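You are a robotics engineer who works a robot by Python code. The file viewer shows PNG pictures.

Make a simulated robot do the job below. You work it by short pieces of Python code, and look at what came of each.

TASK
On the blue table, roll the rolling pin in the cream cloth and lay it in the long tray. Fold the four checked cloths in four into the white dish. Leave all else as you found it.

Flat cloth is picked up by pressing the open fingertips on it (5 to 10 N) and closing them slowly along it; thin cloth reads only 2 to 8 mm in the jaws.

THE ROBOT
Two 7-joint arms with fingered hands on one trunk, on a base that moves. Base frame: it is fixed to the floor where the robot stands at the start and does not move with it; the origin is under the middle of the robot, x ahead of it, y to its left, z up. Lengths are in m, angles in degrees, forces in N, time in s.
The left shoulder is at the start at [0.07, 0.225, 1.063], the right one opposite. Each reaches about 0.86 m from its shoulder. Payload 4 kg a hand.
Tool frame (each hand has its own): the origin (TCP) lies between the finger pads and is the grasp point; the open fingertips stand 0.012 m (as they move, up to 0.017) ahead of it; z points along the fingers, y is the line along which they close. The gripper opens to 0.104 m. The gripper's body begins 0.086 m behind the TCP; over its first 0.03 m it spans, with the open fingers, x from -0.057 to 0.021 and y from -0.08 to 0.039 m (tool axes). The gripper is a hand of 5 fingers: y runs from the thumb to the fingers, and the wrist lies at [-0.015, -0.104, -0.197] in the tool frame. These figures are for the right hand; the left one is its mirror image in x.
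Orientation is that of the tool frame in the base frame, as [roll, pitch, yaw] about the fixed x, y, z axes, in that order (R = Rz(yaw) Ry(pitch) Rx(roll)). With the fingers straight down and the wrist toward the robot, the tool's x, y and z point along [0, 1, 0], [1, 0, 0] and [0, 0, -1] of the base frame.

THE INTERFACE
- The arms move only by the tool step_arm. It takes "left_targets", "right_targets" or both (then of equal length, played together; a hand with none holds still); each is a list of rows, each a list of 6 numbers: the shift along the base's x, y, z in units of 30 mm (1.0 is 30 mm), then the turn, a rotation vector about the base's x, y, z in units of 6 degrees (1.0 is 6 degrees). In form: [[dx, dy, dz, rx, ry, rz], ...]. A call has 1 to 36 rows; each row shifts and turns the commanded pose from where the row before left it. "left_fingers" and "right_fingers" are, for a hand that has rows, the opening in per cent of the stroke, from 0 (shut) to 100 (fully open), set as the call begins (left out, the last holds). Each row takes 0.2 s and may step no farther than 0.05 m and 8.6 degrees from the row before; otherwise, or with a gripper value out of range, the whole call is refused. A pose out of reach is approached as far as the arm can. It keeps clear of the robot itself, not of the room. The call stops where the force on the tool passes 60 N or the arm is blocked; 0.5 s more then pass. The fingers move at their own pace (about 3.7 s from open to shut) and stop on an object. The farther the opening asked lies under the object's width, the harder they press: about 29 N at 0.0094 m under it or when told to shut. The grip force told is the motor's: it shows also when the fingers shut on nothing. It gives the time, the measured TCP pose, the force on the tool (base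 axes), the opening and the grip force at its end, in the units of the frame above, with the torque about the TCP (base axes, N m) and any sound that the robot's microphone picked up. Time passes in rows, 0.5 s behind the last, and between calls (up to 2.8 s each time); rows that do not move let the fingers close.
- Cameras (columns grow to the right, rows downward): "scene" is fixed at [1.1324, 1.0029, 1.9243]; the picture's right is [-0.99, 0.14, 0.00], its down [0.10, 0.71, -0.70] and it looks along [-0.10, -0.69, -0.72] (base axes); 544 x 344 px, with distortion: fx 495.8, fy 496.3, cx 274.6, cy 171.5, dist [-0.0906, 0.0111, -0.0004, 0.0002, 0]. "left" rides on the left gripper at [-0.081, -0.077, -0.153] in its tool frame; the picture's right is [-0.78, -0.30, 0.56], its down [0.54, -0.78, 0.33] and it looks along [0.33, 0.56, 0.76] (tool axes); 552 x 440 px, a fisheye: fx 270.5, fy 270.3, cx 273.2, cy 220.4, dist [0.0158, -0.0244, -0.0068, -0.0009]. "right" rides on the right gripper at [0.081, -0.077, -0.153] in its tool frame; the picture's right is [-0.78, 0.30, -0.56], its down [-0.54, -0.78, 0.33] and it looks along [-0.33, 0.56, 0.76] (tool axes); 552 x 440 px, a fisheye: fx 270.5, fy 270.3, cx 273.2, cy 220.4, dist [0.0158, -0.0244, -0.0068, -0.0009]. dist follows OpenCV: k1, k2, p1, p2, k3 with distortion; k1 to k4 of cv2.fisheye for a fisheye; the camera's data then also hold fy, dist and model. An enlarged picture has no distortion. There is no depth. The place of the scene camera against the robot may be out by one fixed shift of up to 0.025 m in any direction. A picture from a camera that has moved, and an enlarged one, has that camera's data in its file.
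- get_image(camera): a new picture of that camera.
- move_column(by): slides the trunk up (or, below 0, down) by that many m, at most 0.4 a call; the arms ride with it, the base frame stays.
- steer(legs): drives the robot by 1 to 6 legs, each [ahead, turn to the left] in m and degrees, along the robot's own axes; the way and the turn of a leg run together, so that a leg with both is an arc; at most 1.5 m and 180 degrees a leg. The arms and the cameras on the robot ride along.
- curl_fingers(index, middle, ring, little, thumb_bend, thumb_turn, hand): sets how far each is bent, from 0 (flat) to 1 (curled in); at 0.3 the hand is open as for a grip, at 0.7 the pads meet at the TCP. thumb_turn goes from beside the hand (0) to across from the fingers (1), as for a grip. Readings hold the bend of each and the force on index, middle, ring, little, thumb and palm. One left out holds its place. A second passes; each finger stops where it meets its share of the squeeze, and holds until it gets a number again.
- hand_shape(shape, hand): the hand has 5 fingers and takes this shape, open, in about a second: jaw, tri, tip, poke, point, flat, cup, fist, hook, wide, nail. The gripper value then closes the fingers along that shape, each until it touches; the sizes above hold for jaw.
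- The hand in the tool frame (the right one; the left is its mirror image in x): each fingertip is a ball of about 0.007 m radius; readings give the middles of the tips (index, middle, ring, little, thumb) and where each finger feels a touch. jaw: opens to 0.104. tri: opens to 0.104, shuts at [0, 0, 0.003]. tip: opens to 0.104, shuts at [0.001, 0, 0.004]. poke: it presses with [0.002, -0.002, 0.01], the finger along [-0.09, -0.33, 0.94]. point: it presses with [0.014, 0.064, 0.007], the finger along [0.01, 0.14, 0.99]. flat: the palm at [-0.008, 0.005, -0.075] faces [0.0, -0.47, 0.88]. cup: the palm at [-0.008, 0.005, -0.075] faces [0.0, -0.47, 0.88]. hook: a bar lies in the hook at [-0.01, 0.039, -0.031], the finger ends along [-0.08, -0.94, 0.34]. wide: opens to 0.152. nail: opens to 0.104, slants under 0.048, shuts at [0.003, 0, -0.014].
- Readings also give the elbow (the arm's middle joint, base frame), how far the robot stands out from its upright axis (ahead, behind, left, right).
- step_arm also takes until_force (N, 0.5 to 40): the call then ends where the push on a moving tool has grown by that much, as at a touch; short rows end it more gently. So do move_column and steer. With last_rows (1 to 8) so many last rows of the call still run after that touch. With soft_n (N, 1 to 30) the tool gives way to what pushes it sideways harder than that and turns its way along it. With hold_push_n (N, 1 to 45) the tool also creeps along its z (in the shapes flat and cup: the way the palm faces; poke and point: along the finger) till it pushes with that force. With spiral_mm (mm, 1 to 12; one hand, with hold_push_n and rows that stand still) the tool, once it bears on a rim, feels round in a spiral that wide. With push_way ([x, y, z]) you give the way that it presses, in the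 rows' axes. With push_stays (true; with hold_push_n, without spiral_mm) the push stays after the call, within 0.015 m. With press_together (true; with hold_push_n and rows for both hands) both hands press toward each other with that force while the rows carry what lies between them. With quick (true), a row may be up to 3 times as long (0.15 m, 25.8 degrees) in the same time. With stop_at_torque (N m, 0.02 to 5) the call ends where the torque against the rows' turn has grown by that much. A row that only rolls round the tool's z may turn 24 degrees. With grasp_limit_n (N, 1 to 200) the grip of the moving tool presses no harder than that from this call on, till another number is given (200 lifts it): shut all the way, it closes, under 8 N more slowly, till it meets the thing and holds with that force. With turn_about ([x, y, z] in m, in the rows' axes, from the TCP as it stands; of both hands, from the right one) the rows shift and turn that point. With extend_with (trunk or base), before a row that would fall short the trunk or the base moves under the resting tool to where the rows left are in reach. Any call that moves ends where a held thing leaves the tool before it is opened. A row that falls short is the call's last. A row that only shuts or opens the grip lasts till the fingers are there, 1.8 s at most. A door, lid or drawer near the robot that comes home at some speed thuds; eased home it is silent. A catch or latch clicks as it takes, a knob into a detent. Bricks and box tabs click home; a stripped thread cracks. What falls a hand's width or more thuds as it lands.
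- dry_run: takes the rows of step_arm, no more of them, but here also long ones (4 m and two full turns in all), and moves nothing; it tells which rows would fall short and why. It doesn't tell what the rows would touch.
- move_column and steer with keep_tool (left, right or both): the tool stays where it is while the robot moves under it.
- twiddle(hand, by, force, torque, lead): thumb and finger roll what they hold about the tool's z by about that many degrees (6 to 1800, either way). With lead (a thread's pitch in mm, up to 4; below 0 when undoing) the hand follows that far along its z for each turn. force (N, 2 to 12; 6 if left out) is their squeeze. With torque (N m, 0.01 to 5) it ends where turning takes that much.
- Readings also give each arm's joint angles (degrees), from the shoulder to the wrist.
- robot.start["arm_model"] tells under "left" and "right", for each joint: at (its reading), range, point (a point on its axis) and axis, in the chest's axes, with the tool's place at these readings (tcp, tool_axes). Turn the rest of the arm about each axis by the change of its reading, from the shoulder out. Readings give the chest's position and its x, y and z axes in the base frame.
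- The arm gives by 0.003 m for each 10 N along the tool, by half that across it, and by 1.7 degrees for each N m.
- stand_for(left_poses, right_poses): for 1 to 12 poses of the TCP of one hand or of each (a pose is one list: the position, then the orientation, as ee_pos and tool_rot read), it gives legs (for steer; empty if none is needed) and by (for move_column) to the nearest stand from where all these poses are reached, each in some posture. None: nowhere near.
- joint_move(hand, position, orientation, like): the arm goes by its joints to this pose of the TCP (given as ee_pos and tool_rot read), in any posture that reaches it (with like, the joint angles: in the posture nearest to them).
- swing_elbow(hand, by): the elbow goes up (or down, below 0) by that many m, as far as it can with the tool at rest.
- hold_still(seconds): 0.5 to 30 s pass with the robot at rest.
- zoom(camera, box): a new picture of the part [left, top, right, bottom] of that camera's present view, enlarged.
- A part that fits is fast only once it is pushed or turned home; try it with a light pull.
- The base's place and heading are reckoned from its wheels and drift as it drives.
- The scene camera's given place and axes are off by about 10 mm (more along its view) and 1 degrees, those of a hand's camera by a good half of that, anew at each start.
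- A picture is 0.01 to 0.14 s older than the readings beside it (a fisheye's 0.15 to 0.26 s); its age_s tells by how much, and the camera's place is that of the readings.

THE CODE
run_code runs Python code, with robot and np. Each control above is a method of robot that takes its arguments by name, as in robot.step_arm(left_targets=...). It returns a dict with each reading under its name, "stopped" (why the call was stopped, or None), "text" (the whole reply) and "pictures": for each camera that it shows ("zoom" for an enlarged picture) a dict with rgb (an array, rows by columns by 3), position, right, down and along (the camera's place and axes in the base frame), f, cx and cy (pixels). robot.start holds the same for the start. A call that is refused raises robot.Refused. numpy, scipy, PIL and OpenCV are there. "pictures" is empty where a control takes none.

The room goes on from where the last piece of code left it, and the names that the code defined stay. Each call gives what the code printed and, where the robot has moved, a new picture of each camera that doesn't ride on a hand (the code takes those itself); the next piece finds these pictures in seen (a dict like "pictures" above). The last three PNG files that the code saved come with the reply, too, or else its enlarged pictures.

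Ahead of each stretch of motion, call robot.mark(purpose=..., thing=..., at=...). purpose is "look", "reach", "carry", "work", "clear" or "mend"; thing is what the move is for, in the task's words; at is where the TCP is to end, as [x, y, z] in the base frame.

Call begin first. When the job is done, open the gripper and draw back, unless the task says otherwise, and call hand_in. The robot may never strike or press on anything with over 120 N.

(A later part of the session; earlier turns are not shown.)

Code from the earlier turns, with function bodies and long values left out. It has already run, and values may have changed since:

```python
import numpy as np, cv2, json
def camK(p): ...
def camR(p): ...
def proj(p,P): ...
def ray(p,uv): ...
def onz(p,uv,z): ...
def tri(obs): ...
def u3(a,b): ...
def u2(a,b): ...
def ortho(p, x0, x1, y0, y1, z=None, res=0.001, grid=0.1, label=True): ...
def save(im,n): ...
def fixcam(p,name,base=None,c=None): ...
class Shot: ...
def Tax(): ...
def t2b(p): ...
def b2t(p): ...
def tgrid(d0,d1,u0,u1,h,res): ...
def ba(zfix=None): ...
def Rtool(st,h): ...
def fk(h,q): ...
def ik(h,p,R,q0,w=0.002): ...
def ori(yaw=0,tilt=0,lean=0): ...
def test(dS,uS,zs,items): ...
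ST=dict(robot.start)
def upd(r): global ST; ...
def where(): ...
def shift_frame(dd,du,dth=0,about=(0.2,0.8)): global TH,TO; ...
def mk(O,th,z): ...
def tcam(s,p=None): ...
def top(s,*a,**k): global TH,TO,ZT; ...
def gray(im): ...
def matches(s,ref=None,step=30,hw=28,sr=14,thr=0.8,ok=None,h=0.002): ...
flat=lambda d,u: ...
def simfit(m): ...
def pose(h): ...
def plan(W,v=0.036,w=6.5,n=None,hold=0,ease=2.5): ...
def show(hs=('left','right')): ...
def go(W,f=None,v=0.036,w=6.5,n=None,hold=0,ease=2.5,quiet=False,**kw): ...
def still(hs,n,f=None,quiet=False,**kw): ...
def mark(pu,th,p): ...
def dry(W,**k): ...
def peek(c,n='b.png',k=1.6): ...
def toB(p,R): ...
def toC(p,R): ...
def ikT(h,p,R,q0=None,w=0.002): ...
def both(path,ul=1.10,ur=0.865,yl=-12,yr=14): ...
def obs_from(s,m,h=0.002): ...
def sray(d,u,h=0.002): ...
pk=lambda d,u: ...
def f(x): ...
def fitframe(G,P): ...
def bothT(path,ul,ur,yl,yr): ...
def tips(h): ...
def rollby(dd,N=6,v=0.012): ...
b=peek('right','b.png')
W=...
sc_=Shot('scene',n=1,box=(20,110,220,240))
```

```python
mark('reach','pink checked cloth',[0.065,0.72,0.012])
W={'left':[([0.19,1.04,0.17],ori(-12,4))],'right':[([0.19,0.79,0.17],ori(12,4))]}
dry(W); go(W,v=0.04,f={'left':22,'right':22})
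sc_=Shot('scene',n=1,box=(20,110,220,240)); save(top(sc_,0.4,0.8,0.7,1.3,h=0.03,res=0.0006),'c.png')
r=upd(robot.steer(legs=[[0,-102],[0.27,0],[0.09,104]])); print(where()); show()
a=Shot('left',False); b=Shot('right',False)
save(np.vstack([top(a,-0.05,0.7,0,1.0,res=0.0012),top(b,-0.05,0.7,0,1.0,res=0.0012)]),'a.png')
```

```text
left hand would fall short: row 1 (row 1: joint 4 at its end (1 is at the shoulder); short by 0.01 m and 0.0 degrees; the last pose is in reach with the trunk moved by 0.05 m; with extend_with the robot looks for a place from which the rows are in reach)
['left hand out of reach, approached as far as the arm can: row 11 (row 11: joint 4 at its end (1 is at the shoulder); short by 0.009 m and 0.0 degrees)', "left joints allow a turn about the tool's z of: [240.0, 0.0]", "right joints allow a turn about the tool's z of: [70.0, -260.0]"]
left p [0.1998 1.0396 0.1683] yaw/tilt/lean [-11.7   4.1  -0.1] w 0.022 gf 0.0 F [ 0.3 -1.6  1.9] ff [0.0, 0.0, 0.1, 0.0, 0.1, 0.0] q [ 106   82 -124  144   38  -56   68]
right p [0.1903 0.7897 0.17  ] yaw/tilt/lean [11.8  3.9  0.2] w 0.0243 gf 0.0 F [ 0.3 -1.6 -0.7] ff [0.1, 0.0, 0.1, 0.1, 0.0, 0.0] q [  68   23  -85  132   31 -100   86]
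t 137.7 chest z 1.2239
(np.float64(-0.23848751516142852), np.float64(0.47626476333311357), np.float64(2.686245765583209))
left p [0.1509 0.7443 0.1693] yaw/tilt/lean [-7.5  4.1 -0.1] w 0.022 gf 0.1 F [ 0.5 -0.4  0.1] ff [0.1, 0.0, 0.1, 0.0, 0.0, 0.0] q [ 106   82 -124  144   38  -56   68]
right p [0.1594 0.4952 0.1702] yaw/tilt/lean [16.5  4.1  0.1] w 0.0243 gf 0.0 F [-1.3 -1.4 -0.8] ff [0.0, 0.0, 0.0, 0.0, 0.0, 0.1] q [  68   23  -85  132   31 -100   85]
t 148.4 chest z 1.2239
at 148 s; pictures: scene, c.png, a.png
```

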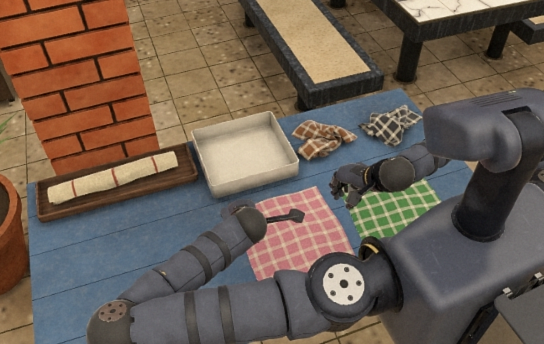

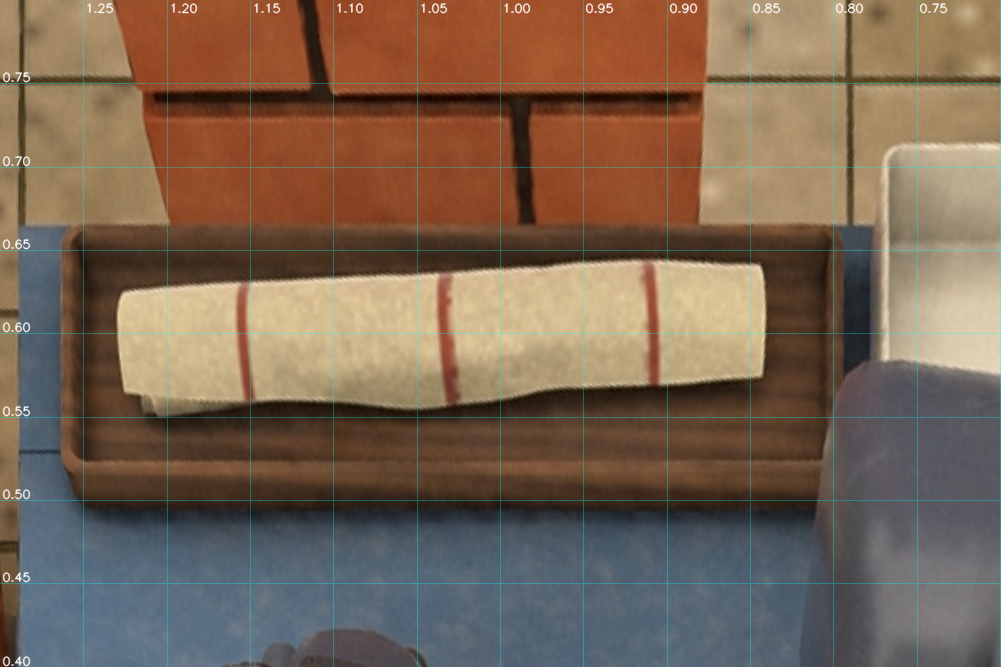

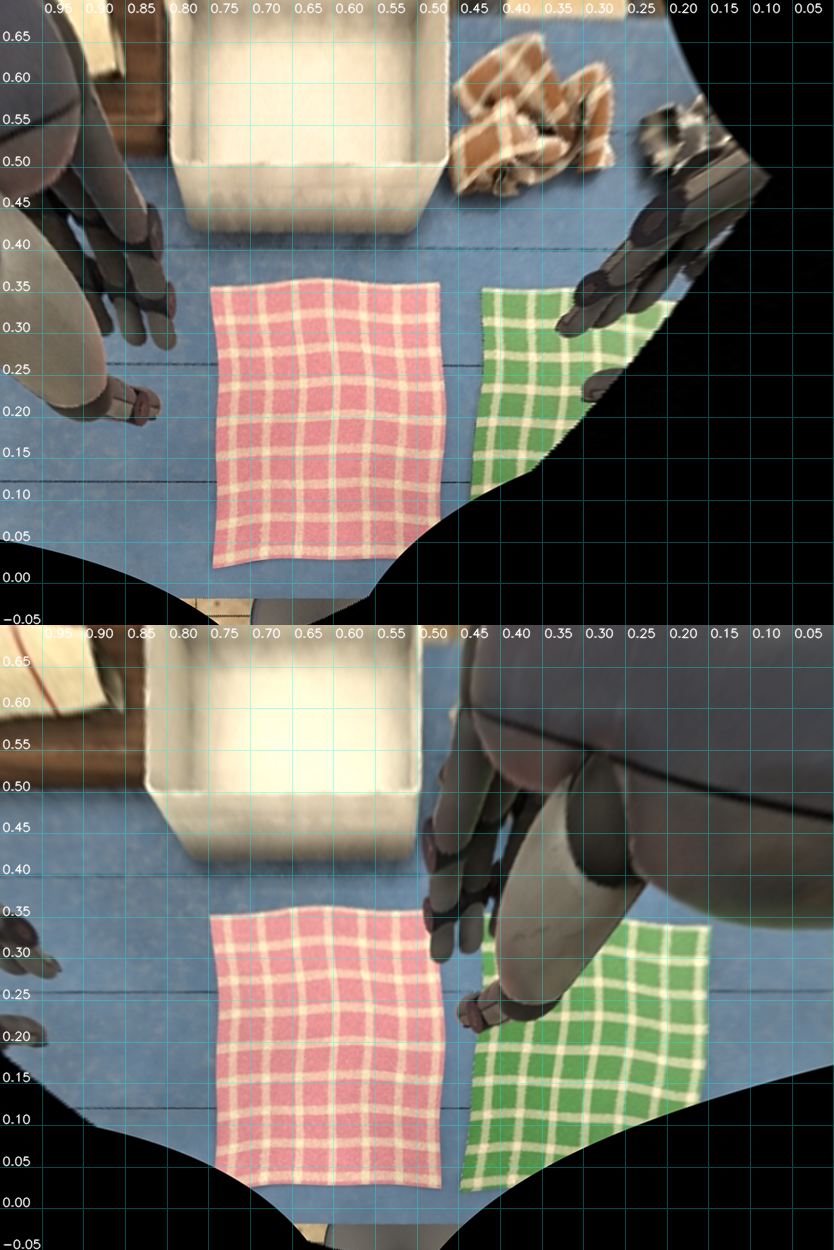

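```python
shift_frame(-0.016,0.0)
def register(shots,ok=flat):
    m=np.vstack([matches(s_,ok=ok,step=30,h=0.0015) for s_ in shots]); r=simfit(m); print(r)
    shift_frame(r['d'][0],r['d'][1],r['rot'],about=r['c'])
register([a,b]); print([simfit(matches(s_,ok=flat,step=40,h=0.0015)) for s_ in(a,b)]); print(where())
for dz in(0,0.05,0.1):
  print(dz)
  for h,p,R in [('left',[0.065,0.72,0.012],ori(-12,0)),('left',[0.2,0.72,0.13],ori(-12,-10)),('left',[0.36,0.72,0.02],ori(-12,-30)),('right',[0.065,0.5,0.012],ori(12,0)),('right',[0.36,0.5,0.02],ori(12,-30)),('left',[0.065,0.42,0.012],ori(-12,0)),('right',[0.05,0.2,0.012],ori(12,0)),('left',[0.36,0.40,0.02],ori(-12,-30)),('left',[0.56,0.70,0.02],ori(-90,0)),('left',[0.28,0.61,0.02],ori(-90,0)),('left',[0.28,0.48,0.02],ori(-90,0)),('left',[0.28,0.74,0.02],ori(-90,35)),('right',[0.28,0.74,0.02],ori(90,0)),('right',[0.56,0.57,0.02],ori(90,0))]:
    print(h,p,ikT(h,np.array(p)-[0,0,dz],R,q0=[55,40,-85,100,20,-60,70]))
```

```text
{'n': 285, 'c': (np.float64(0.219), np.float64(0.522)), 'd': (np.float64(-0.0001), np.float64(-0.0012)), 'rot': np.float64(-0.11), 'scale': np.float64(1.0004), 'rms': 0.001}
[{'n': 72, 'c': (np.float64(0.224), np.float64(0.582)), 'd': (np.float64(0.0008), np.float64(0.0002)), 'rot': np.float64(-0.08), 'scale': np.float64(1.0005), 'rms': 0.0007}, {'n': 92, 'c': (np.float64(0.206), np.float64(0.486)), 'd': (np.float64(-0.0006), np.float64(-0.0002)), 'rot': np.float64(0.1), 'scale': np.float64(1.0001), 'rms': 0.0006}]
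(np.float64(-0.2223012002491016), np.float64(0.47661744273337786), np.float64(2.7962457655832083))
0
left [0.065, 0.72, 0.012] (array([  3.,  75., -59., 140.,  -2., -54.,  71.]), np.float64(0.0), np.float64(0.0), array([-0.16,  1.02,  0.32]))
left [0.2, 0.72, 0.13] (array([ 61.,  67., -74., 128.,  54., -70.,  50.]), np.float64(0.0), np.float64(0.0), array([-0.04,  1.  ,  0.36]))
left [0.36, 0.72, 0.02] (array([ 66.,  31., -80.,  63.,  71., -72.,  18.]), np.float64(0.0), np.float64(0.0), array([0.1 , 0.87, 0.31]))
right [0.065, 0.5, 0.012] (array([-12.,   7., -55., 127., -31., -86.,  38.]), np.float64(0.0), np.float64(0.0), array([-0.2 ,  0.23,  0.1 ]))
right [0.36, 0.5, 0.02] (array([ 69.,   4., -85.,  51.,  67., -74.,  40.]), np.float64(0.0), np.float64(0.0), array([0.16, 0.26, 0.3 ]))
left [0.065, 0.42, 0.012] (array([ -7.,   2., -61., 121., -30., -87.,  39.]), np.float64(0.0), np.float64(0.0), array([-0.2 ,  0.7 ,  0.09]))
right [0.05, 0.2, 0.012] (array([ -0.,  88., -66., 141., -17., -49.,  92.]), np.float64(0.0), np.float64(0.0), array([-0.12, -0.08,  0.39]))
left [0.36, 0.4, 0.02] (array([ 69., -18., -82.,  24.,  65., -72.,  29.]), np.float64(0.0), np.float64(0.0), array([0.13, 0.59, 0.32]))
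left [0.56, 0.7, 0.02] (array([  74.,    8.,  -98.,    7.,  136.,  -60., -107.]), np.float64(0.0643), np.float64(18.5), array([0.15, 0.74, 0.33]))
left [0.28, 0.61, 0.02] (array([ 49.,  36., -64.,  84.,  90., -65., -60.]), np.float64(0.0), np.float64(0.0), array([0.04, 0.89, 0.25]))
left [0.28, 0.48, 0.02] (array([ 53.,  21., -70.,  80.,  81., -61., -47.]), np.float64(0.0), np.float64(0.0), array([0.09, 0.81, 0.24]))
left [0.28, 0.74, 0.02] (array([ 51.,  44., -75.,  49., -28.,  80.,  64.]), np.float64(0.0), np.float64(0.0), array([0.02, 0.93, 0.27]))
right [0.28, 0.74, 0.02] (array([ 62., -18., -81.,  38.,  84., -50., -42.]), np.float64(0.0), np.float64(0.0), array([0.12, 0.38, 0.28]))
right [0.56, 0.57, 0.02] (array([ 71., -11., -77.,   7., 111., -46., -86.]), np.float64(0.0736), np.float64(18.5), array([0.16, 0.35, 0.32]))
0.05
left [0.065, 0.72, 0.012] (array([  0.,  69., -60., 132.,  -8., -50.,  72.]), np.float64(0.0), np.float64(0.0), array([-0.17,  1.  ,  0.29]))
left [0.2, 0.72, 0.13] (array([ 50.,  64., -70., 125.,  46., -67.,  49.]), np.float64(0.0), np.float64(0.0), array([-0.05,  0.99,  0.32]))
left [0.36, 0.72, 0.02] (array([ 60.,  27., -75.,  56.,  66., -69.,  14.]), np.float64(0.0), np.float64(0.0), array([0.09, 0.85, 0.28]))
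right [0.065, 0.5, 0.012] (array([-10.,  12., -57., 120., -29., -79.,  47.]), np.float64(0.0), np.float64(0.0), array([-0.19,  0.2 ,  0.1 ]))
right [0.36, 0.5, 0.02] (array([ 63.,  -0., -81.,  42.,  61., -70.,  35.]), np.float64(0.0), np.float64(0.0), array([0.15, 0.29, 0.28]))
left [0.065, 0.42, 0.012] (array([ -5.,   7., -63., 114., -28., -80.,  47.]), np.float64(0.0), np.float64(0.0), array([-0.18,  0.72,  0.09]))
right [0.05, 0.2, 0.012] (array([ -4.,  80., -65., 133., -22., -47.,  92.]), np.float64(0.0), np.float64(0.0), array([-0.13, -0.07,  0.35]))
left [0.36, 0.4, 0.02] (array([ 66., -23., -90.,  12.,  72., -63.,  24.]), np.float64(0.0044), np.float64(1.3), array([0.11, 0.57, 0.3 ]))
left [0.56, 0.7, 0.02] (array([  71.,    7., -114.,    7.,  -26.,   54.,   70.]), np.float64(0.0744), np.float64(20.3), array([0.14, 0.74, 0.31]))
left [0.28, 0.61, 0.02] (array([ 44.,  33., -61.,  77.,  87., -63., -66.]), np.float64(0.0), np.float64(0.0), array([0.03, 0.87, 0.22]))
left [0.28, 0.48, 0.02] (array([ 48.,  18., -69.,  73.,  80., -58., -53.]), np.float64(0.0), np.float64(0.0), array([0.07, 0.8 , 0.21]))
left [0.28, 0.74, 0.02] (array([ 49.,  36., -76.,  33., -28.,  86.,  56.]), np.float64(0.0), np.float64(0.0), array([0.04, 0.89, 0.24]))
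right [0.28, 0.74, 0.02] (array([ 61., -23., -90.,  24.,  98., -43., -54.]), np.float64(0.0019), np.float64(0.5), array([0.11, 0.41, 0.28]))
right [0.56, 0.57, 0.02] (array([ 67., -11., -82.,   7., 116., -41., -89.]), np.float64(0.0859), np.float64(20.0), array([0.15, 0.35, 0.3 ]))
0.1
left [0.065, 0.72, 0.012] (array([ -2.,  64., -61., 122., -13., -45.,  73.]), np.float64(0.0), np.float64(0.0), array([-0.17,  0.99,  0.26]))
left [0.2, 0.72, 0.13] (array([ 39.,  61., -66., 120.,  39., -63.,  47.]), np.float64(0.0), np.float64(0.0), array([-0.06,  0.99,  0.29]))
left [0.36, 0.72, 0.02] (array([ 55.,  22., -70.,  46.,  61., -65.,   9.]), np.float64(0.0), np.float64(0.0), array([0.09, 0.82, 0.25]))
right [0.065, 0.5, 0.012] (array([ -7.,  14., -60., 111., -29., -73.,  55.]), np.float64(0.0), np.float64(0.0), array([-0.17,  0.18,  0.1 ]))
right [0.36, 0.5, 0.02] (array([ 59.,  -7., -77.,  26.,  58., -63.,  27.]), np.float64(0.0), np.float64(0.0), array([0.13, 0.32, 0.26]))
left [0.065, 0.42, 0.012] (array([ -2.,   9., -66., 106., -28., -74.,  55.]), np.float64(0.0), np.float64(0.0), array([-0.17,  0.73,  0.09]))
right [0.05, 0.2, 0.012] (array([ -6.,  73., -64., 123., -26., -44.,  92.]), np.float64(0.0), np.float64(0.0), array([-0.13, -0.06,  0.31]))
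left [0.36, 0.4, 0.02] (array([ 61., -23., -90.,   9.,  70., -56.,  24.]), np.float64(0.0142), np.float64(4.0), array([0.1 , 0.57, 0.28]))
left [0.56, 0.7, 0.02] (array([  66.,    7., -107.,    7.,  -33.,   49.,   67.]), np.float64(0.0873), np.float64(22.3), array([0.13, 0.74, 0.29]))
left [0.28, 0.61, 0.02] (array([ 40.,  28., -59.,  68.,  85., -62., -73.]), np.float64(0.0), np.float64(0.0), array([0.03, 0.85, 0.2 ]))
left [0.28, 0.48, 0.02] (array([ 44.,  15., -67.,  64.,  79., -56., -61.]), np.float64(0.0), np.float64(0.0), array([0.06, 0.78, 0.2 ]))
left [0.28, 0.74, 0.02] (array([ 48.,  23., -73.,   7., -32.,  94.,  47.]), np.float64(0.0061), np.float64(2.0), array([0.07, 0.82, 0.22]))
right [0.28, 0.74, 0.02] (array([ 55., -23., -90.,  21.,  99., -37., -59.]), np.float64(0.0137), np.float64(3.1), array([0.09, 0.41, 0.25]))
right [0.56, 0.57, 0.02] (array([ 64., -11., -90.,   7., 125., -36., -93.]), np.float64(0.1015), np.float64(21.5), array([0.14, 0.35, 0.28]))
at 148 s; pictures: none, as the robot has not moved
```

```python
mark('reach','pink checked cloth',[0.067,0.719,0.011])
upd(robot.move_column(by=0.04))
def two(pl,pr,yl,yr,t=0): return {'left':[(p,ori(yl,t)) for p in pl],'right':[(p,ori(yr,t)) for p in pr]}
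W=two([[0.075,0.721,0.06],[0.067,0.719,0.018]],[[0.08,0.497,0.06],[0.072,0.497,0.018]],-8,8); dry(W)
go(W,v=0.03,f={'left':25,'right':25})
print(tips('left'),tips('right'))
a=peek('left','a.png'); b=peek('right','b.png')
save(np.vstack([top(a,0.0,0.42,0.42,0.8,h=0.0015,res=0.0008),top(b,0.0,0.42,0.42,0.8,h=0.0015,res=0.0008)]),'c.png')
```

```text
left hand would fall short: row 1 (row 1: joint 4 at its end (1 is at the shoulder); short by 0.166 m and 4.0 degrees; another posture of the arm reaches the last pose; with extend_with the robot looks for a place from which the rows are in reach)
['left hand out of reach, approached as far as the arm can: row 2 (row 2: joint 4 at its end (1 is at the shoulder); short by 0.02 m and 0.0 degrees)', "left joints allow a turn about the tool's z of: [240.0, 0.0]", "right joints allow a turn about the tool's z of: [70.0, -260.0]"]
left p [0.1645 0.7451 0.2042] yaw/tilt/lean [-7.4  4.1 -0.1] w 0.0251 gf 0.0 F [0.5 0.  0.5] ff [0.0, 0.0, 0.0, 0.0, 0.0, 0.0] q [ 107   82 -126  144   36  -56   70]
right p [0.1569 0.4968 0.1927] yaw/tilt/lean [15.6  3.7  0.3] w 0.0279 gf 0.0 F [-0.5 -0.9  0.5] ff [0.1, 0.0, 0.0, 0.1, 0.0, 0.0] q [  66   22  -88  134   27 -102   88]
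t 150.3 chest z 1.2628
[[0.184  0.7368 0.2015]
 [0.1863 0.7535 0.2017]
 [0.1893 0.7698 0.2056]
 [0.191  0.7838 0.2182]
 [0.1435 0.7476 0.1997]] [[0.1742 0.5068 0.1905]
 [0.1797 0.491  0.1903]
 [0.1835 0.4761 0.1923]
 [0.1897 0.4613 0.2057]
 [0.1378 0.4913 0.1886]]
at 150 s; pictures: scene, a.png, b.png, c.png
```

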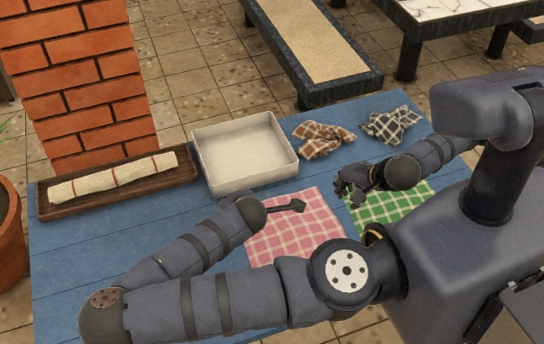

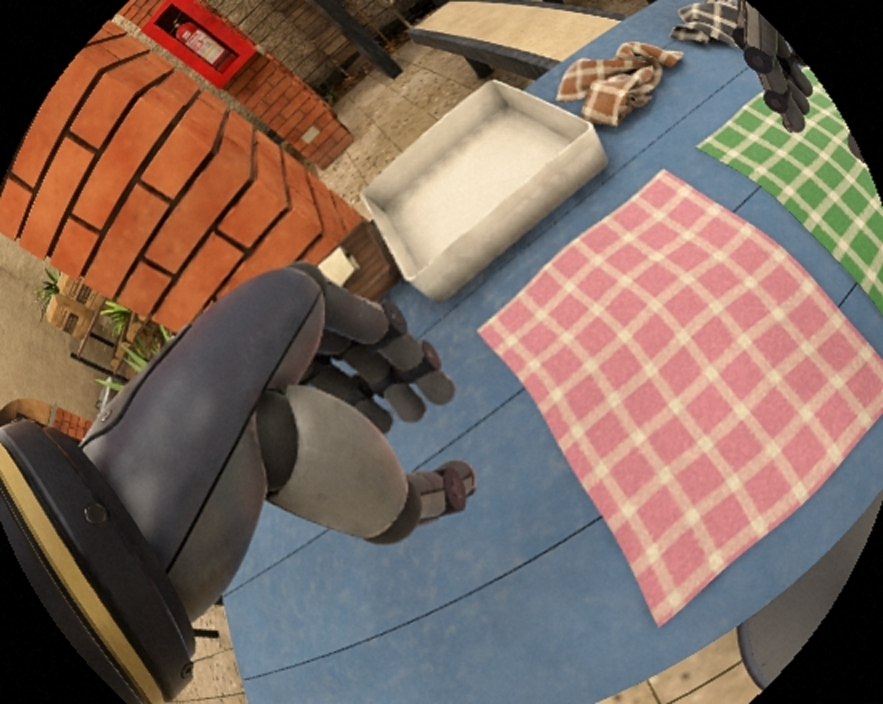

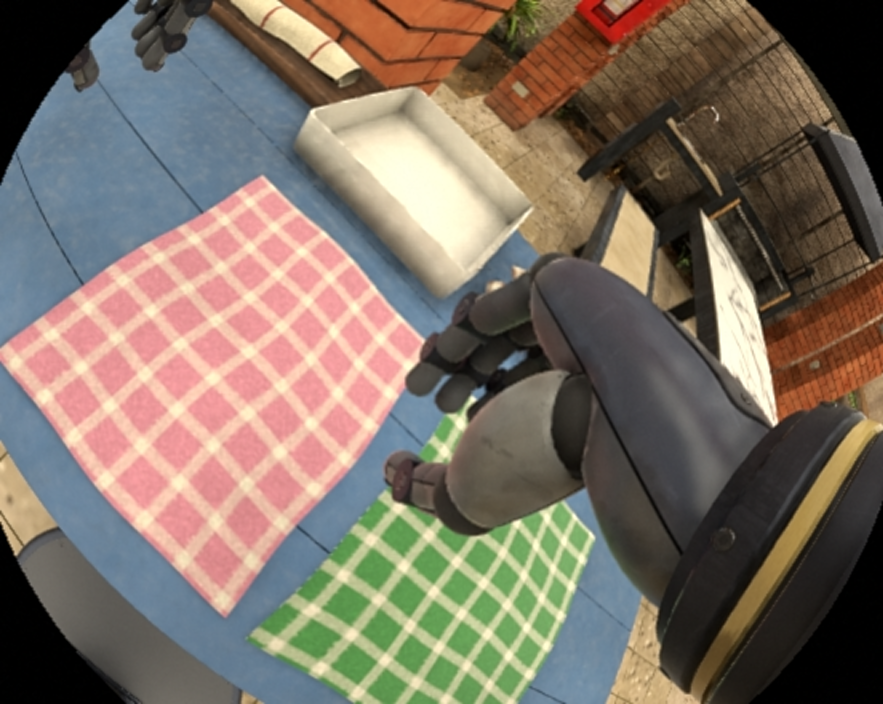

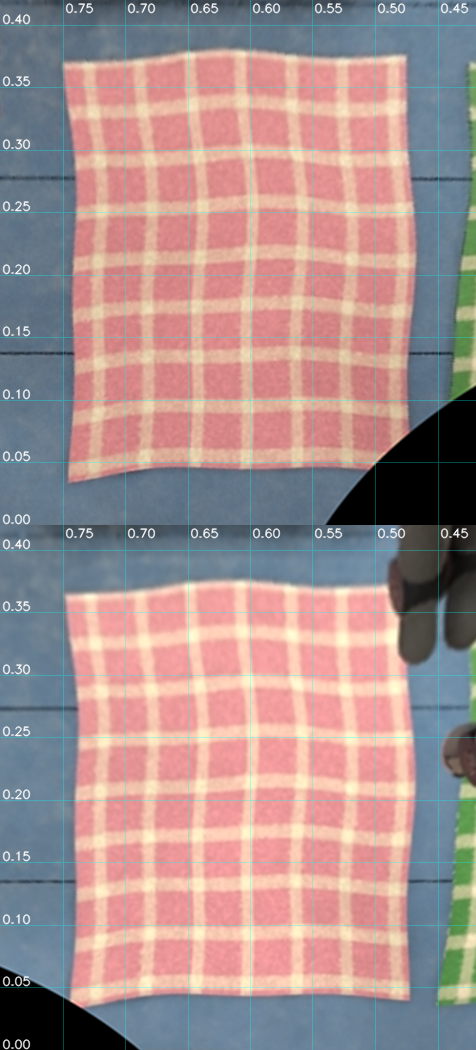

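```python
_go=go
def go(W,check=True,**k):
    if check:
        a=plan(W,k.get('v',0.036),k.get('w',6.5),k.get('n'),0,k.get('ease',2.5))
        N=len(next(iter(a.values())))
        r=robot.dry_run(**a) if N<=36 else dry(W)
        if 'every row is in reach' not in r['text']:
            print('\n'.join(l for l in r['text'].split('\n') if 'fingertips at' not in l)); raise RuntimeError('not in reach; nothing moved')
    return _go(W,**k)
W=two([[0.16,0.738,0.11],[0.105,0.724,0.04],[0.067,0.719,0.018]],[[0.135,0.497,0.11],[0.095,0.497,0.04],[0.072,0.497,0.018]],-8,8)
go(W,v=0.03)
print(tips('left'),tips('right'))
a=peek('left','a.png'); b=peek('right','b.png')
```

```text
["left joints allow a turn about the tool's z of: [50.0, -90.0]", "right joints allow a turn about the tool's z of: [20.0, -100.0]"]
left p [0.0669 0.7194 0.0179] yaw/tilt/lean [-8.2 -0.3 -0.1] w 0.0253 gf 0.0 F [0.8 0.3 0.9] ff [0.1, 0.0, 0.1, 0.1, 0.0, 0.0] q [  58   69 -123  135  -12  -58   98]
right p [0.0726 0.4967 0.0183] yaw/tilt/lean [ 7.8  0.1 -0.3] w 0.0279 gf 0.2 F [ 2.1 -0.7 -1. ] ff [0.1, 0.1, 0.0, 0.0, 0.1, 0.0] q [  46   17 -108  121    3  -99  104]
t 153.0 chest z 1.2633
[[0.086  0.7109 0.0136]
 [0.0886 0.7274 0.0139]
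 [0.092  0.7437 0.0176]
 [0.0949 0.7576 0.0302]
 [0.0457 0.7222 0.015 ]] [[0.0909 0.5042 0.0148]
 [0.0942 0.4878 0.0147]
 [0.0961 0.4725 0.0169]
 [0.101  0.4573 0.0304]
 [0.0527 0.4938 0.0155]]
at 153 s; pictures: scene, a.png, b.png
```

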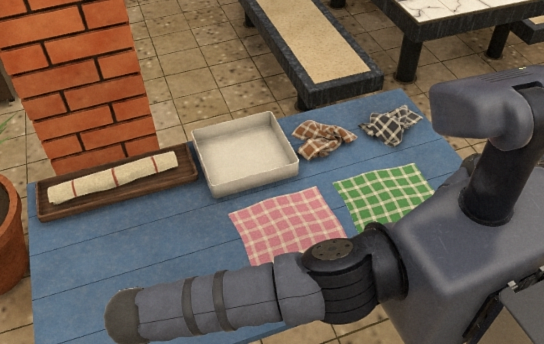

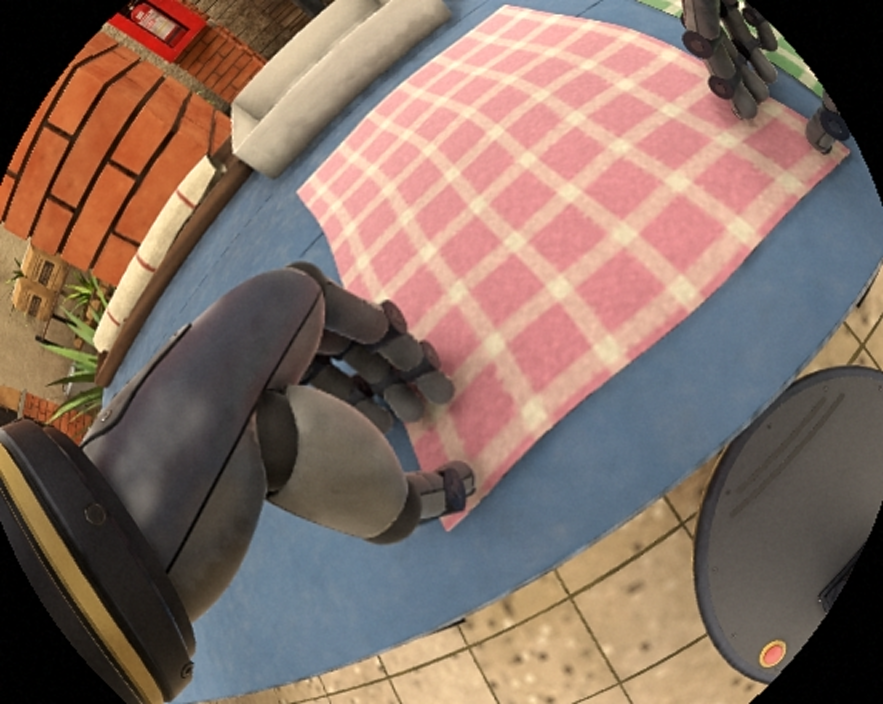

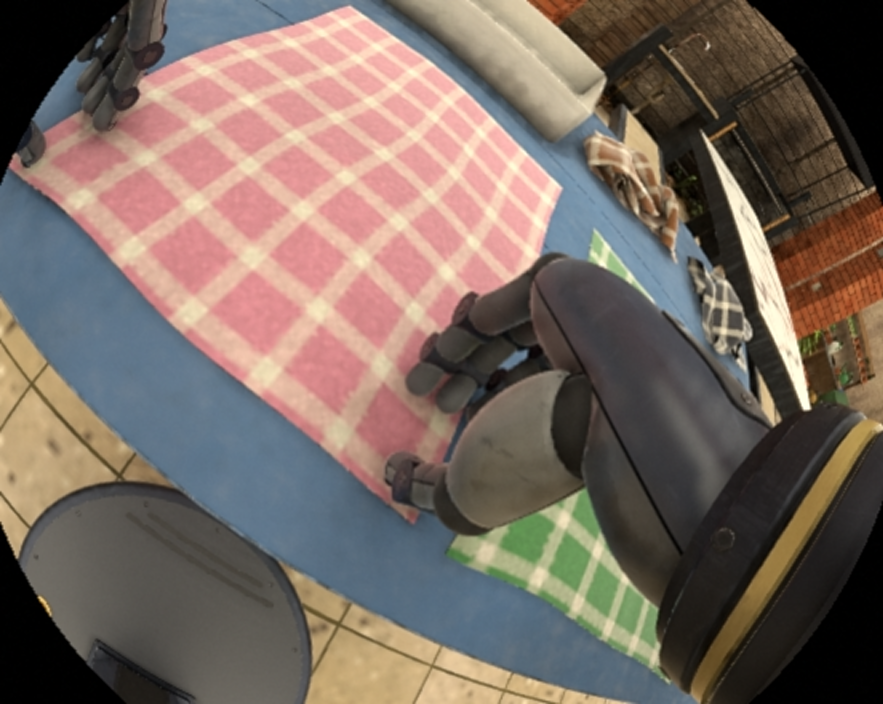

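```python
def press(hs,h0=0.0108,N=6,hold=3):
    W={}
    for h in hs:
        p,R=pose(h); W[h]=[([p[0],p[1],h0],R)]
    return go(W,n=2,hold=hold,hold_push_n=N,check=False)
def pinch(hs,N=6,n=7,**k):
    r=still(hs,n,f={h:0 for h in hs},hold_push_n=N,**k)
    for h in hs: print(h,np.array(ST[h+'_fingertips'])[[0,1,2,4]].round(4).tolist())
def views(box,h=0.003,res=0.0008,hs=('left','right'),n='c.png',tiles=False):
    global a,b
    a=peek('left','a.png'); b=peek('right','b.png')
    ims=[top({'left':a,'right':b}[x],*box,h=h,res=res) for x in hs]
    save(np.hstack(ims),n)
press(['left','right']); pinch(['left','right'])
views((0.0,0.42,0.42,0.8))
```

```text
["left joints allow a turn about the tool's z of: [50.0, -90.0]", "right joints allow a turn about the tool's z of: [30.0, -100.0]"]
left p [0.0669 0.7186 0.0115] yaw/tilt/lean [-8.1 -0.3 -0.1] w 0.0258 gf 0.0 F [-0.5  0.6  5.4] ff [0.0, 0.0, 0.0, 0.1, 0.1, 0.0] q [  57   68 -123  134  -13  -58   99]
right p [0.0724 0.4973 0.0094] yaw/tilt/lean [ 7.9  0.4 -0.2] w 0.0217 gf 2.9 F [-0.  -0.7  4.3] ff [0.0, 0.0, 0.0, 0.0, 0.0, 0.0] q [  46   17 -109  120    2  -98  104]
t 154.5 chest z 1.2633
["left joints allow a turn about the tool's z of: [50.0, -90.0]", "right joints allow a turn about the tool's z of: [30.0, -100.0]"]
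left p [0.067  0.7171 0.0126] yaw/tilt/lean [-8.2 -0.1 -0.4] w 0.0 gf 28.7 F [-0.  -2.4  6.2] ff [0.0, 0.0, 0.1, 0.1, 0.0, 0.1] q [  57   69 -123  134  -13  -58   99]
right p [0.0725 0.4977 0.0093] yaw/tilt/lean [ 7.9  0.1 -0.1] w 0.004 gf 28.9 F [ 0.1 -0.8  6.8] ff [0.0, 0.0, 0.0, 0.0, 0.0, 0.0] q [  46   17 -109  120    2  -98  104]
t 157.2 chest z 1.2634
left [[-0.0073, 0.0063, 0.0051], [0.0108, 0.0025, 0.0035], [0.0286, -0.0006, 0.0002], [0.0003, -0.006, 0.0033]]
right [[0.0116, 0.0048, 0.0027], [-0.0122, 0.0078, 0.0026], [-0.0265, 0.0044, 0.0008], [0.0007, 0.0004, -0.0009]]
at 157 s; pictures: scene, a.png, b.png, c.png
```

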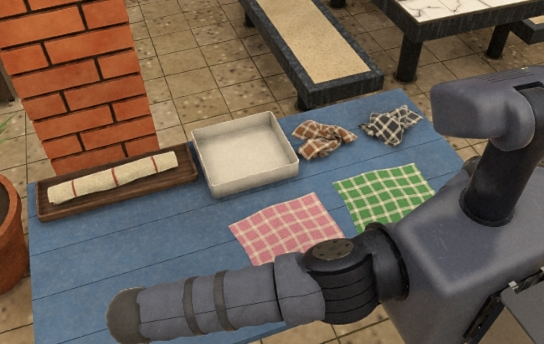

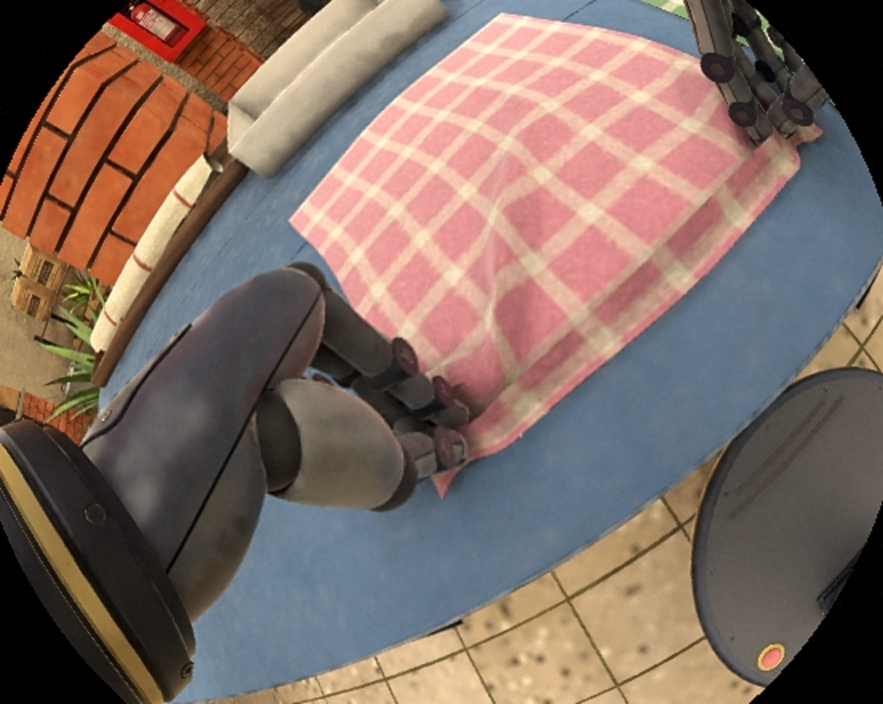

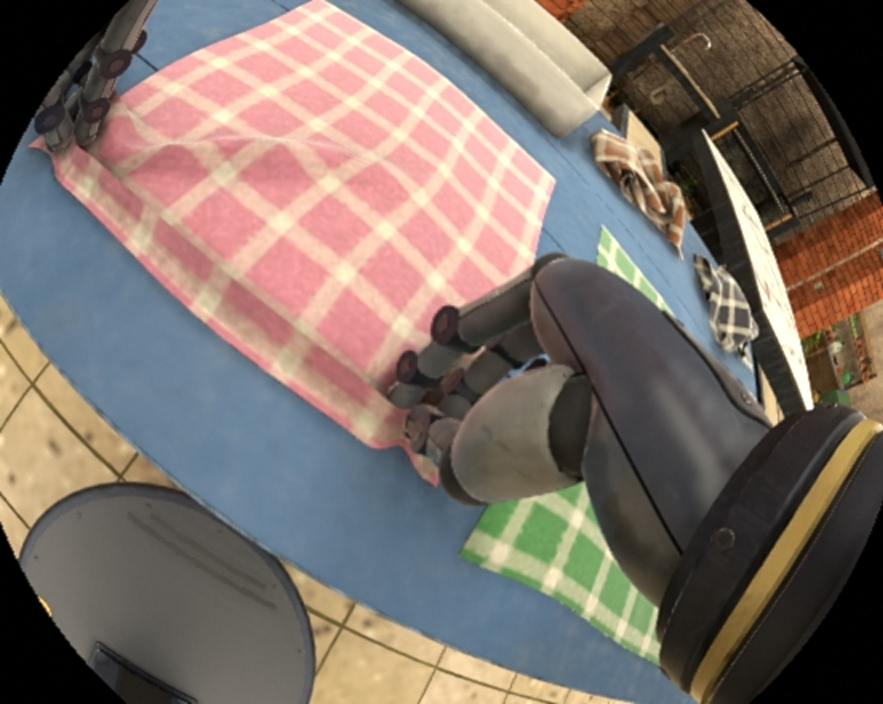

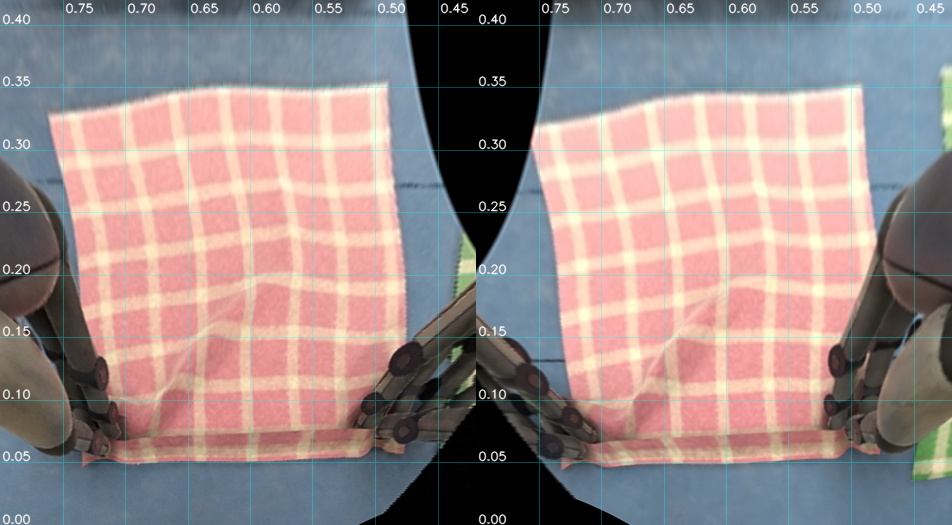

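```python
mark('work','pink checked cloth',[0.28,0.735,0.02])
def arc(h,p0,p1,H,yaw,t1,fr=(0.12,0.3,0.5,0.75,1.0),hz=(0.35,0.75,1.0,0.72,0.0),tt=(0,0.1,0.35,0.7,1),yaw1=None):
    p0=np.array(p0,float); p1=np.array(p1,float); out=[]
    for f_,z_,t_ in zip(fr,hz,tt):
        p=p0+(p1-p0)*f_; p[2]=p[2]+(H-p[2])*z_; out.append((p,ori(yaw if yaw1 is None else yaw+(yaw1-yaw)*f_,t1*t_)))
    return out
W={'left':arc('left',pose('left')[0],[0.268,0.732,0.035],0.10,-8,-25),'right':arc('right',pose('right')[0],[0.300,0.511,0.035],0.11,8,-25)}
go(W,v=0.02)
views((0.05,0.45,0.42,0.82))
```

```text
["left joints allow a turn about the tool's z of: [100.0, -140.0]", "right joints allow a turn about the tool's z of: [60.0, -90.0]"]
left p [0.2688 0.7305 0.0328] yaw/tilt/lean [ -7.9 -24.9   0. ] w 0.0 gf 29.0 F [ 0.5 -5.8  1.6] ff [0.0, 0.1, 0.0, 0.0, 0.0, 0.0] q [  81   45 -115   92   72  -50   46]
right p [0.2986 0.5131 0.0323] yaw/tilt/lean [  8.4 -25.    0.4] w 0.0002 gf 28.3 F [-0.2  5.  -0.3] ff [0.0, 0.0, 0.0, 0.0, 0.0, 0.0] q [ 60  10 -82  73  51 -76  58]
t 161.3 chest z 1.2638
at 161 s; pictures: scene, a.png, b.png, c.png
```

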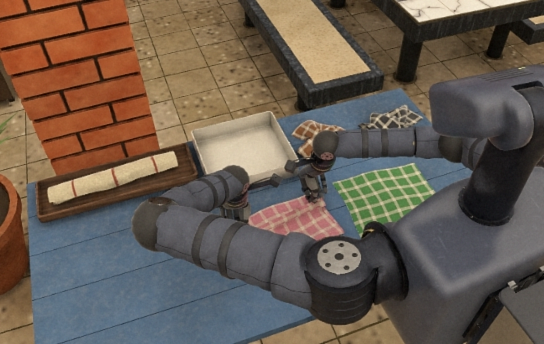

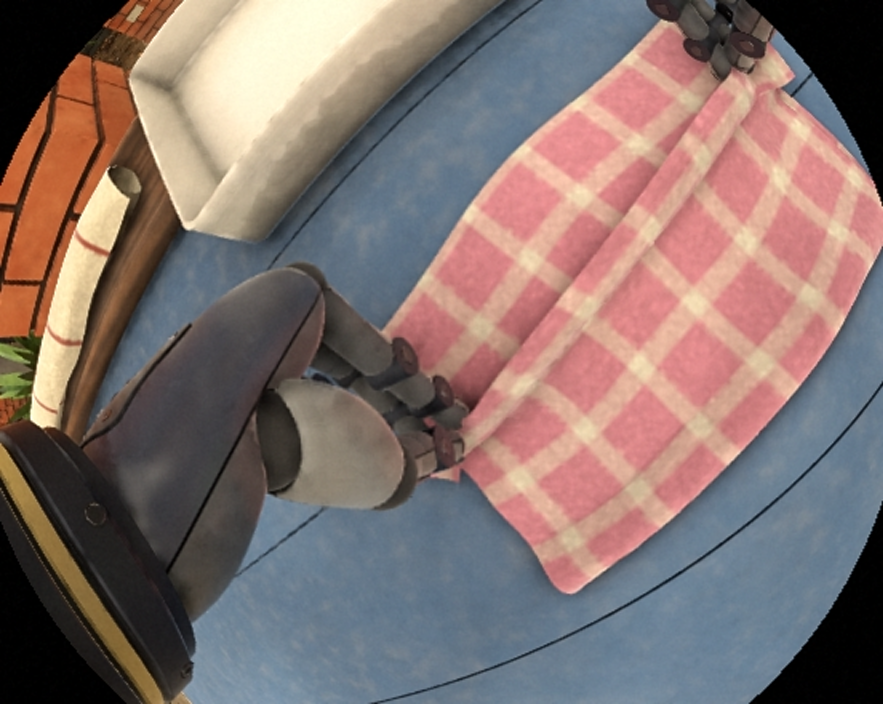

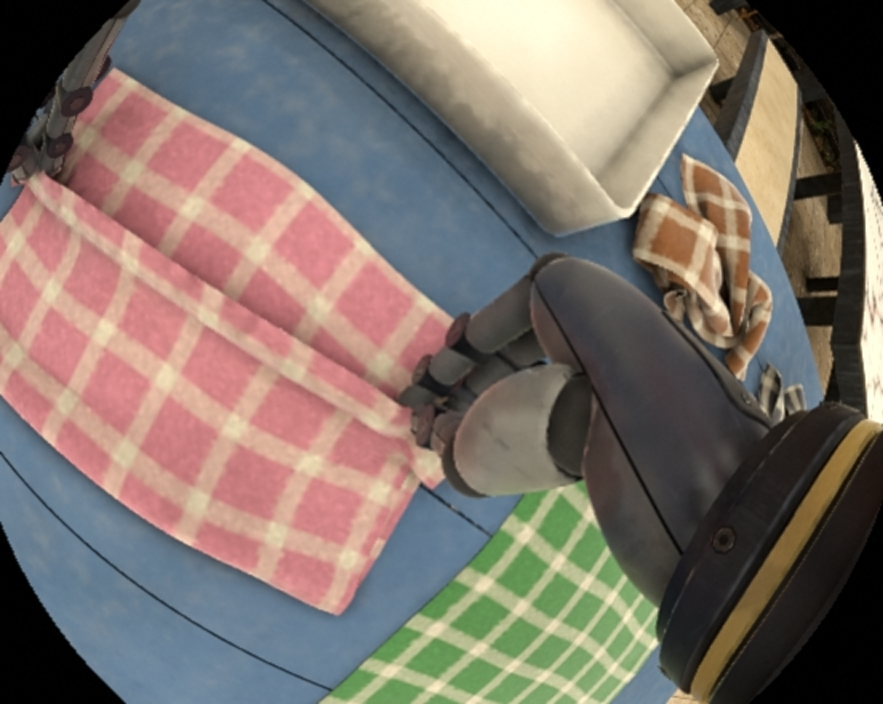

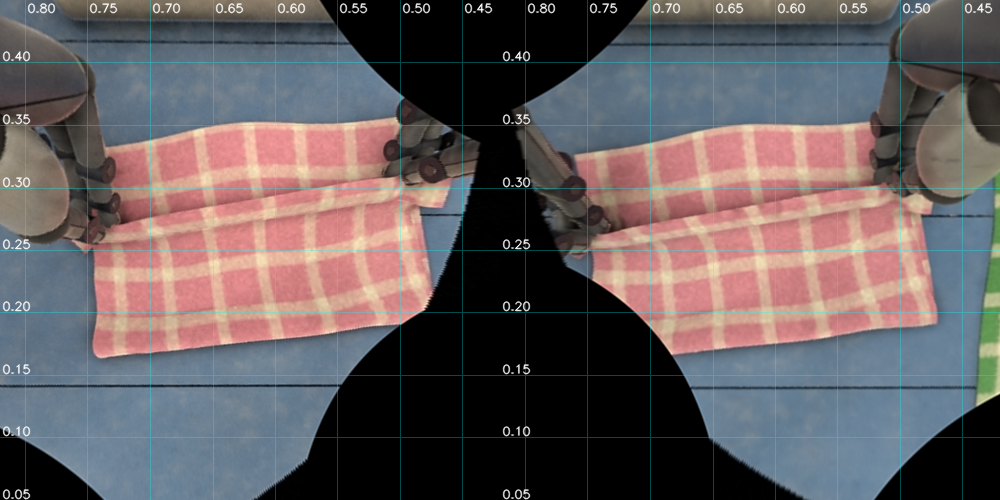

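```python
go(two([[0.280,0.730,0.018]],[[0.306,0.514,0.018]],-8,8,-27),v=0.008,quiet=True)
mark('clear','pink checked cloth',[0.30,0.74,0.12])
go(two([[0.292,0.731,0.021]],[[0.318,0.514,0.021]],-8,8,-27),n=5,f={'left':24,'right':24})
go({'left':[([0.315,0.733,0.045],ori(-8,-25)),([0.30,0.745,0.12],ori(-15,-8))],'right':[([0.34,0.514,0.045],ori(8,-25)),([0.30,0.47,0.13],ori(8,-8))]},v=0.022)
views((0.05,0.45,0.42,0.82))
```

```text
["left joints allow a turn about the tool's z of: [90.0, -120.0]", "right joints allow a turn about the tool's z of: [50.0, -80.0]"]
["left joints allow a turn about the tool's z of: [80.0, -120.0]", "right joints allow a turn about the tool's z of: [50.0, -70.0]"]
left p [0.291  0.7334 0.0203] yaw/tilt/lean [ -8.1 -27.1   0.3] w 0.0274 gf 0.1 F [-1.6  1.3 -0.2] ff [0.1, 0.0, 0.0, 0.2, 0.1, 0.0] q [  79   41 -114   83   77  -51   39]
right p [0.3188 0.5118 0.0212] yaw/tilt/lean [  7.7 -27.3  -0.6] w 0.0262 gf 0.1 F [ 0.7 -0.6 -1.3] ff [0.0, 0.0, 0.0, 0.0, 0.0, 0.1] q [ 60   6 -81  62  54 -75  52]
t 164.9 chest z 1.2638
["left joints allow a turn about the tool's z of: [180.0, -150.0]", "right joints allow a turn about the tool's z of: [130.0, -170.0]"]
left p [0.3003 0.7446 0.1207] yaw/tilt/lean [-14.9  -8.    0. ] w 0.0274 gf 0.0 F [ 0.1 -0.  -1.4] ff [0.1, 0.1, 0.1, 0.0, 0.0, 0.0] q [  88   56 -112  104   61  -45   44]
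right p [0.3003 0.47   0.1296] yaw/tilt/lean [ 8.  -7.7  0.1] w 0.0262 gf 0.1 F [ 0.3 -0.9 -1.1] ff [0.0, 0.0, 0.0, 0.0, 0.1, 0.0] q [ 65  24 -81 102  40 -82  71]
t 167.1 chest z 1.2642
at 167 s; pictures: scene, a.png, b.png, c.png
```

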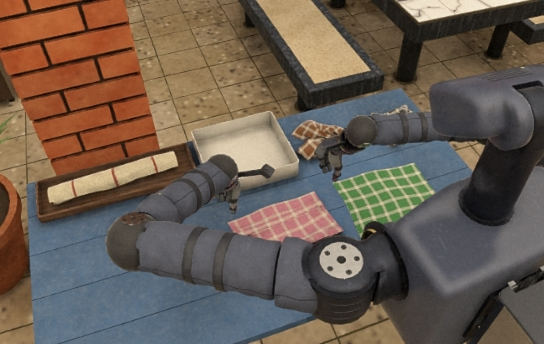

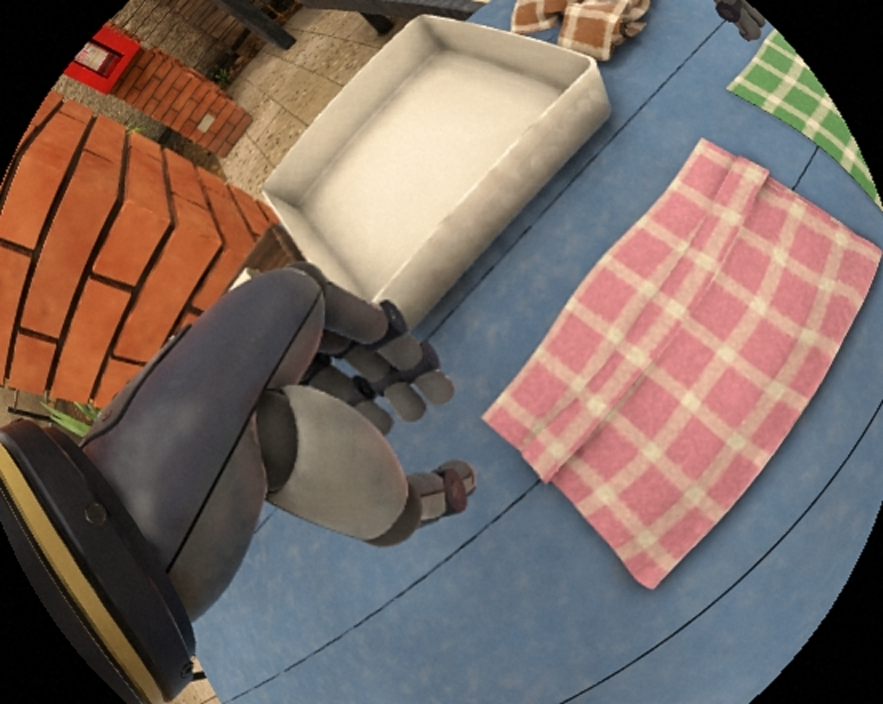

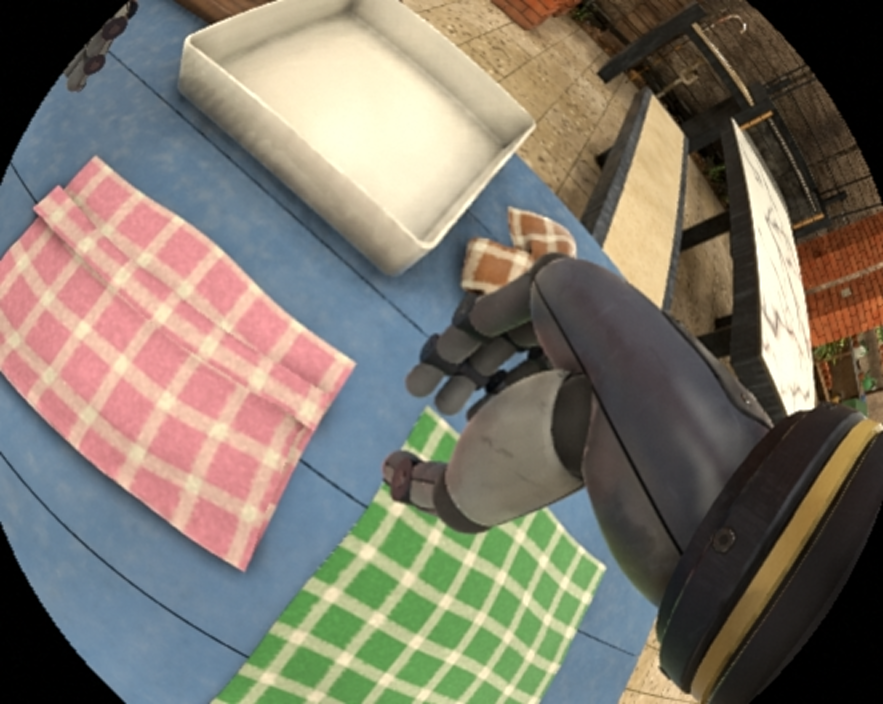

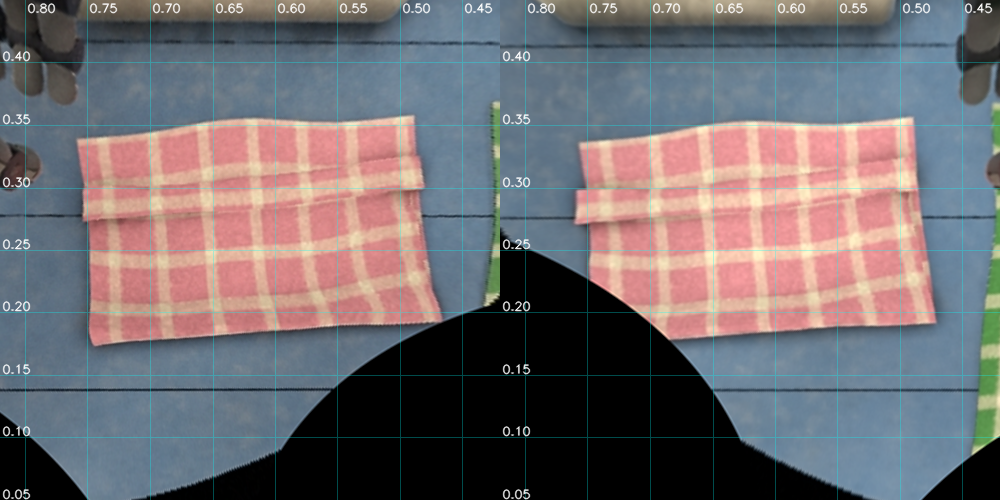

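```python
def zoomP(c,P,half=60,k=1.6):
    s=Shot(c,False); u,v=proj(tcam(s),np.array([P]))[0]; H,W=s.base['rgb'].shape[:2]
    bx=[int(max(0,u-half)),int(max(0,v-half*H/W)),int(min(W,u+half)),int(min(H,v+half*H/W))]
    z=robot.zoom(camera=c,box=bx)['pictures']['zoom']; return z,s
z1,_=zoomP('left',[0.26,0.74,0.005],80); z2,_=zoomP('right',[0.27,0.49,0.005],80); z3,_=zoomP('scene',[0.3,0.62,0.005],60)
for z,n in((z1,'a'),(z2,'b'),(z3,'c')): save(cv2.resize(z['rgb'],None,fx=1.7,fy=1.7,interpolation=cv2.INTER_CUBIC),n+'.png')
```

```text
at 167 s; pictures: a.png, b.png, c.png
```

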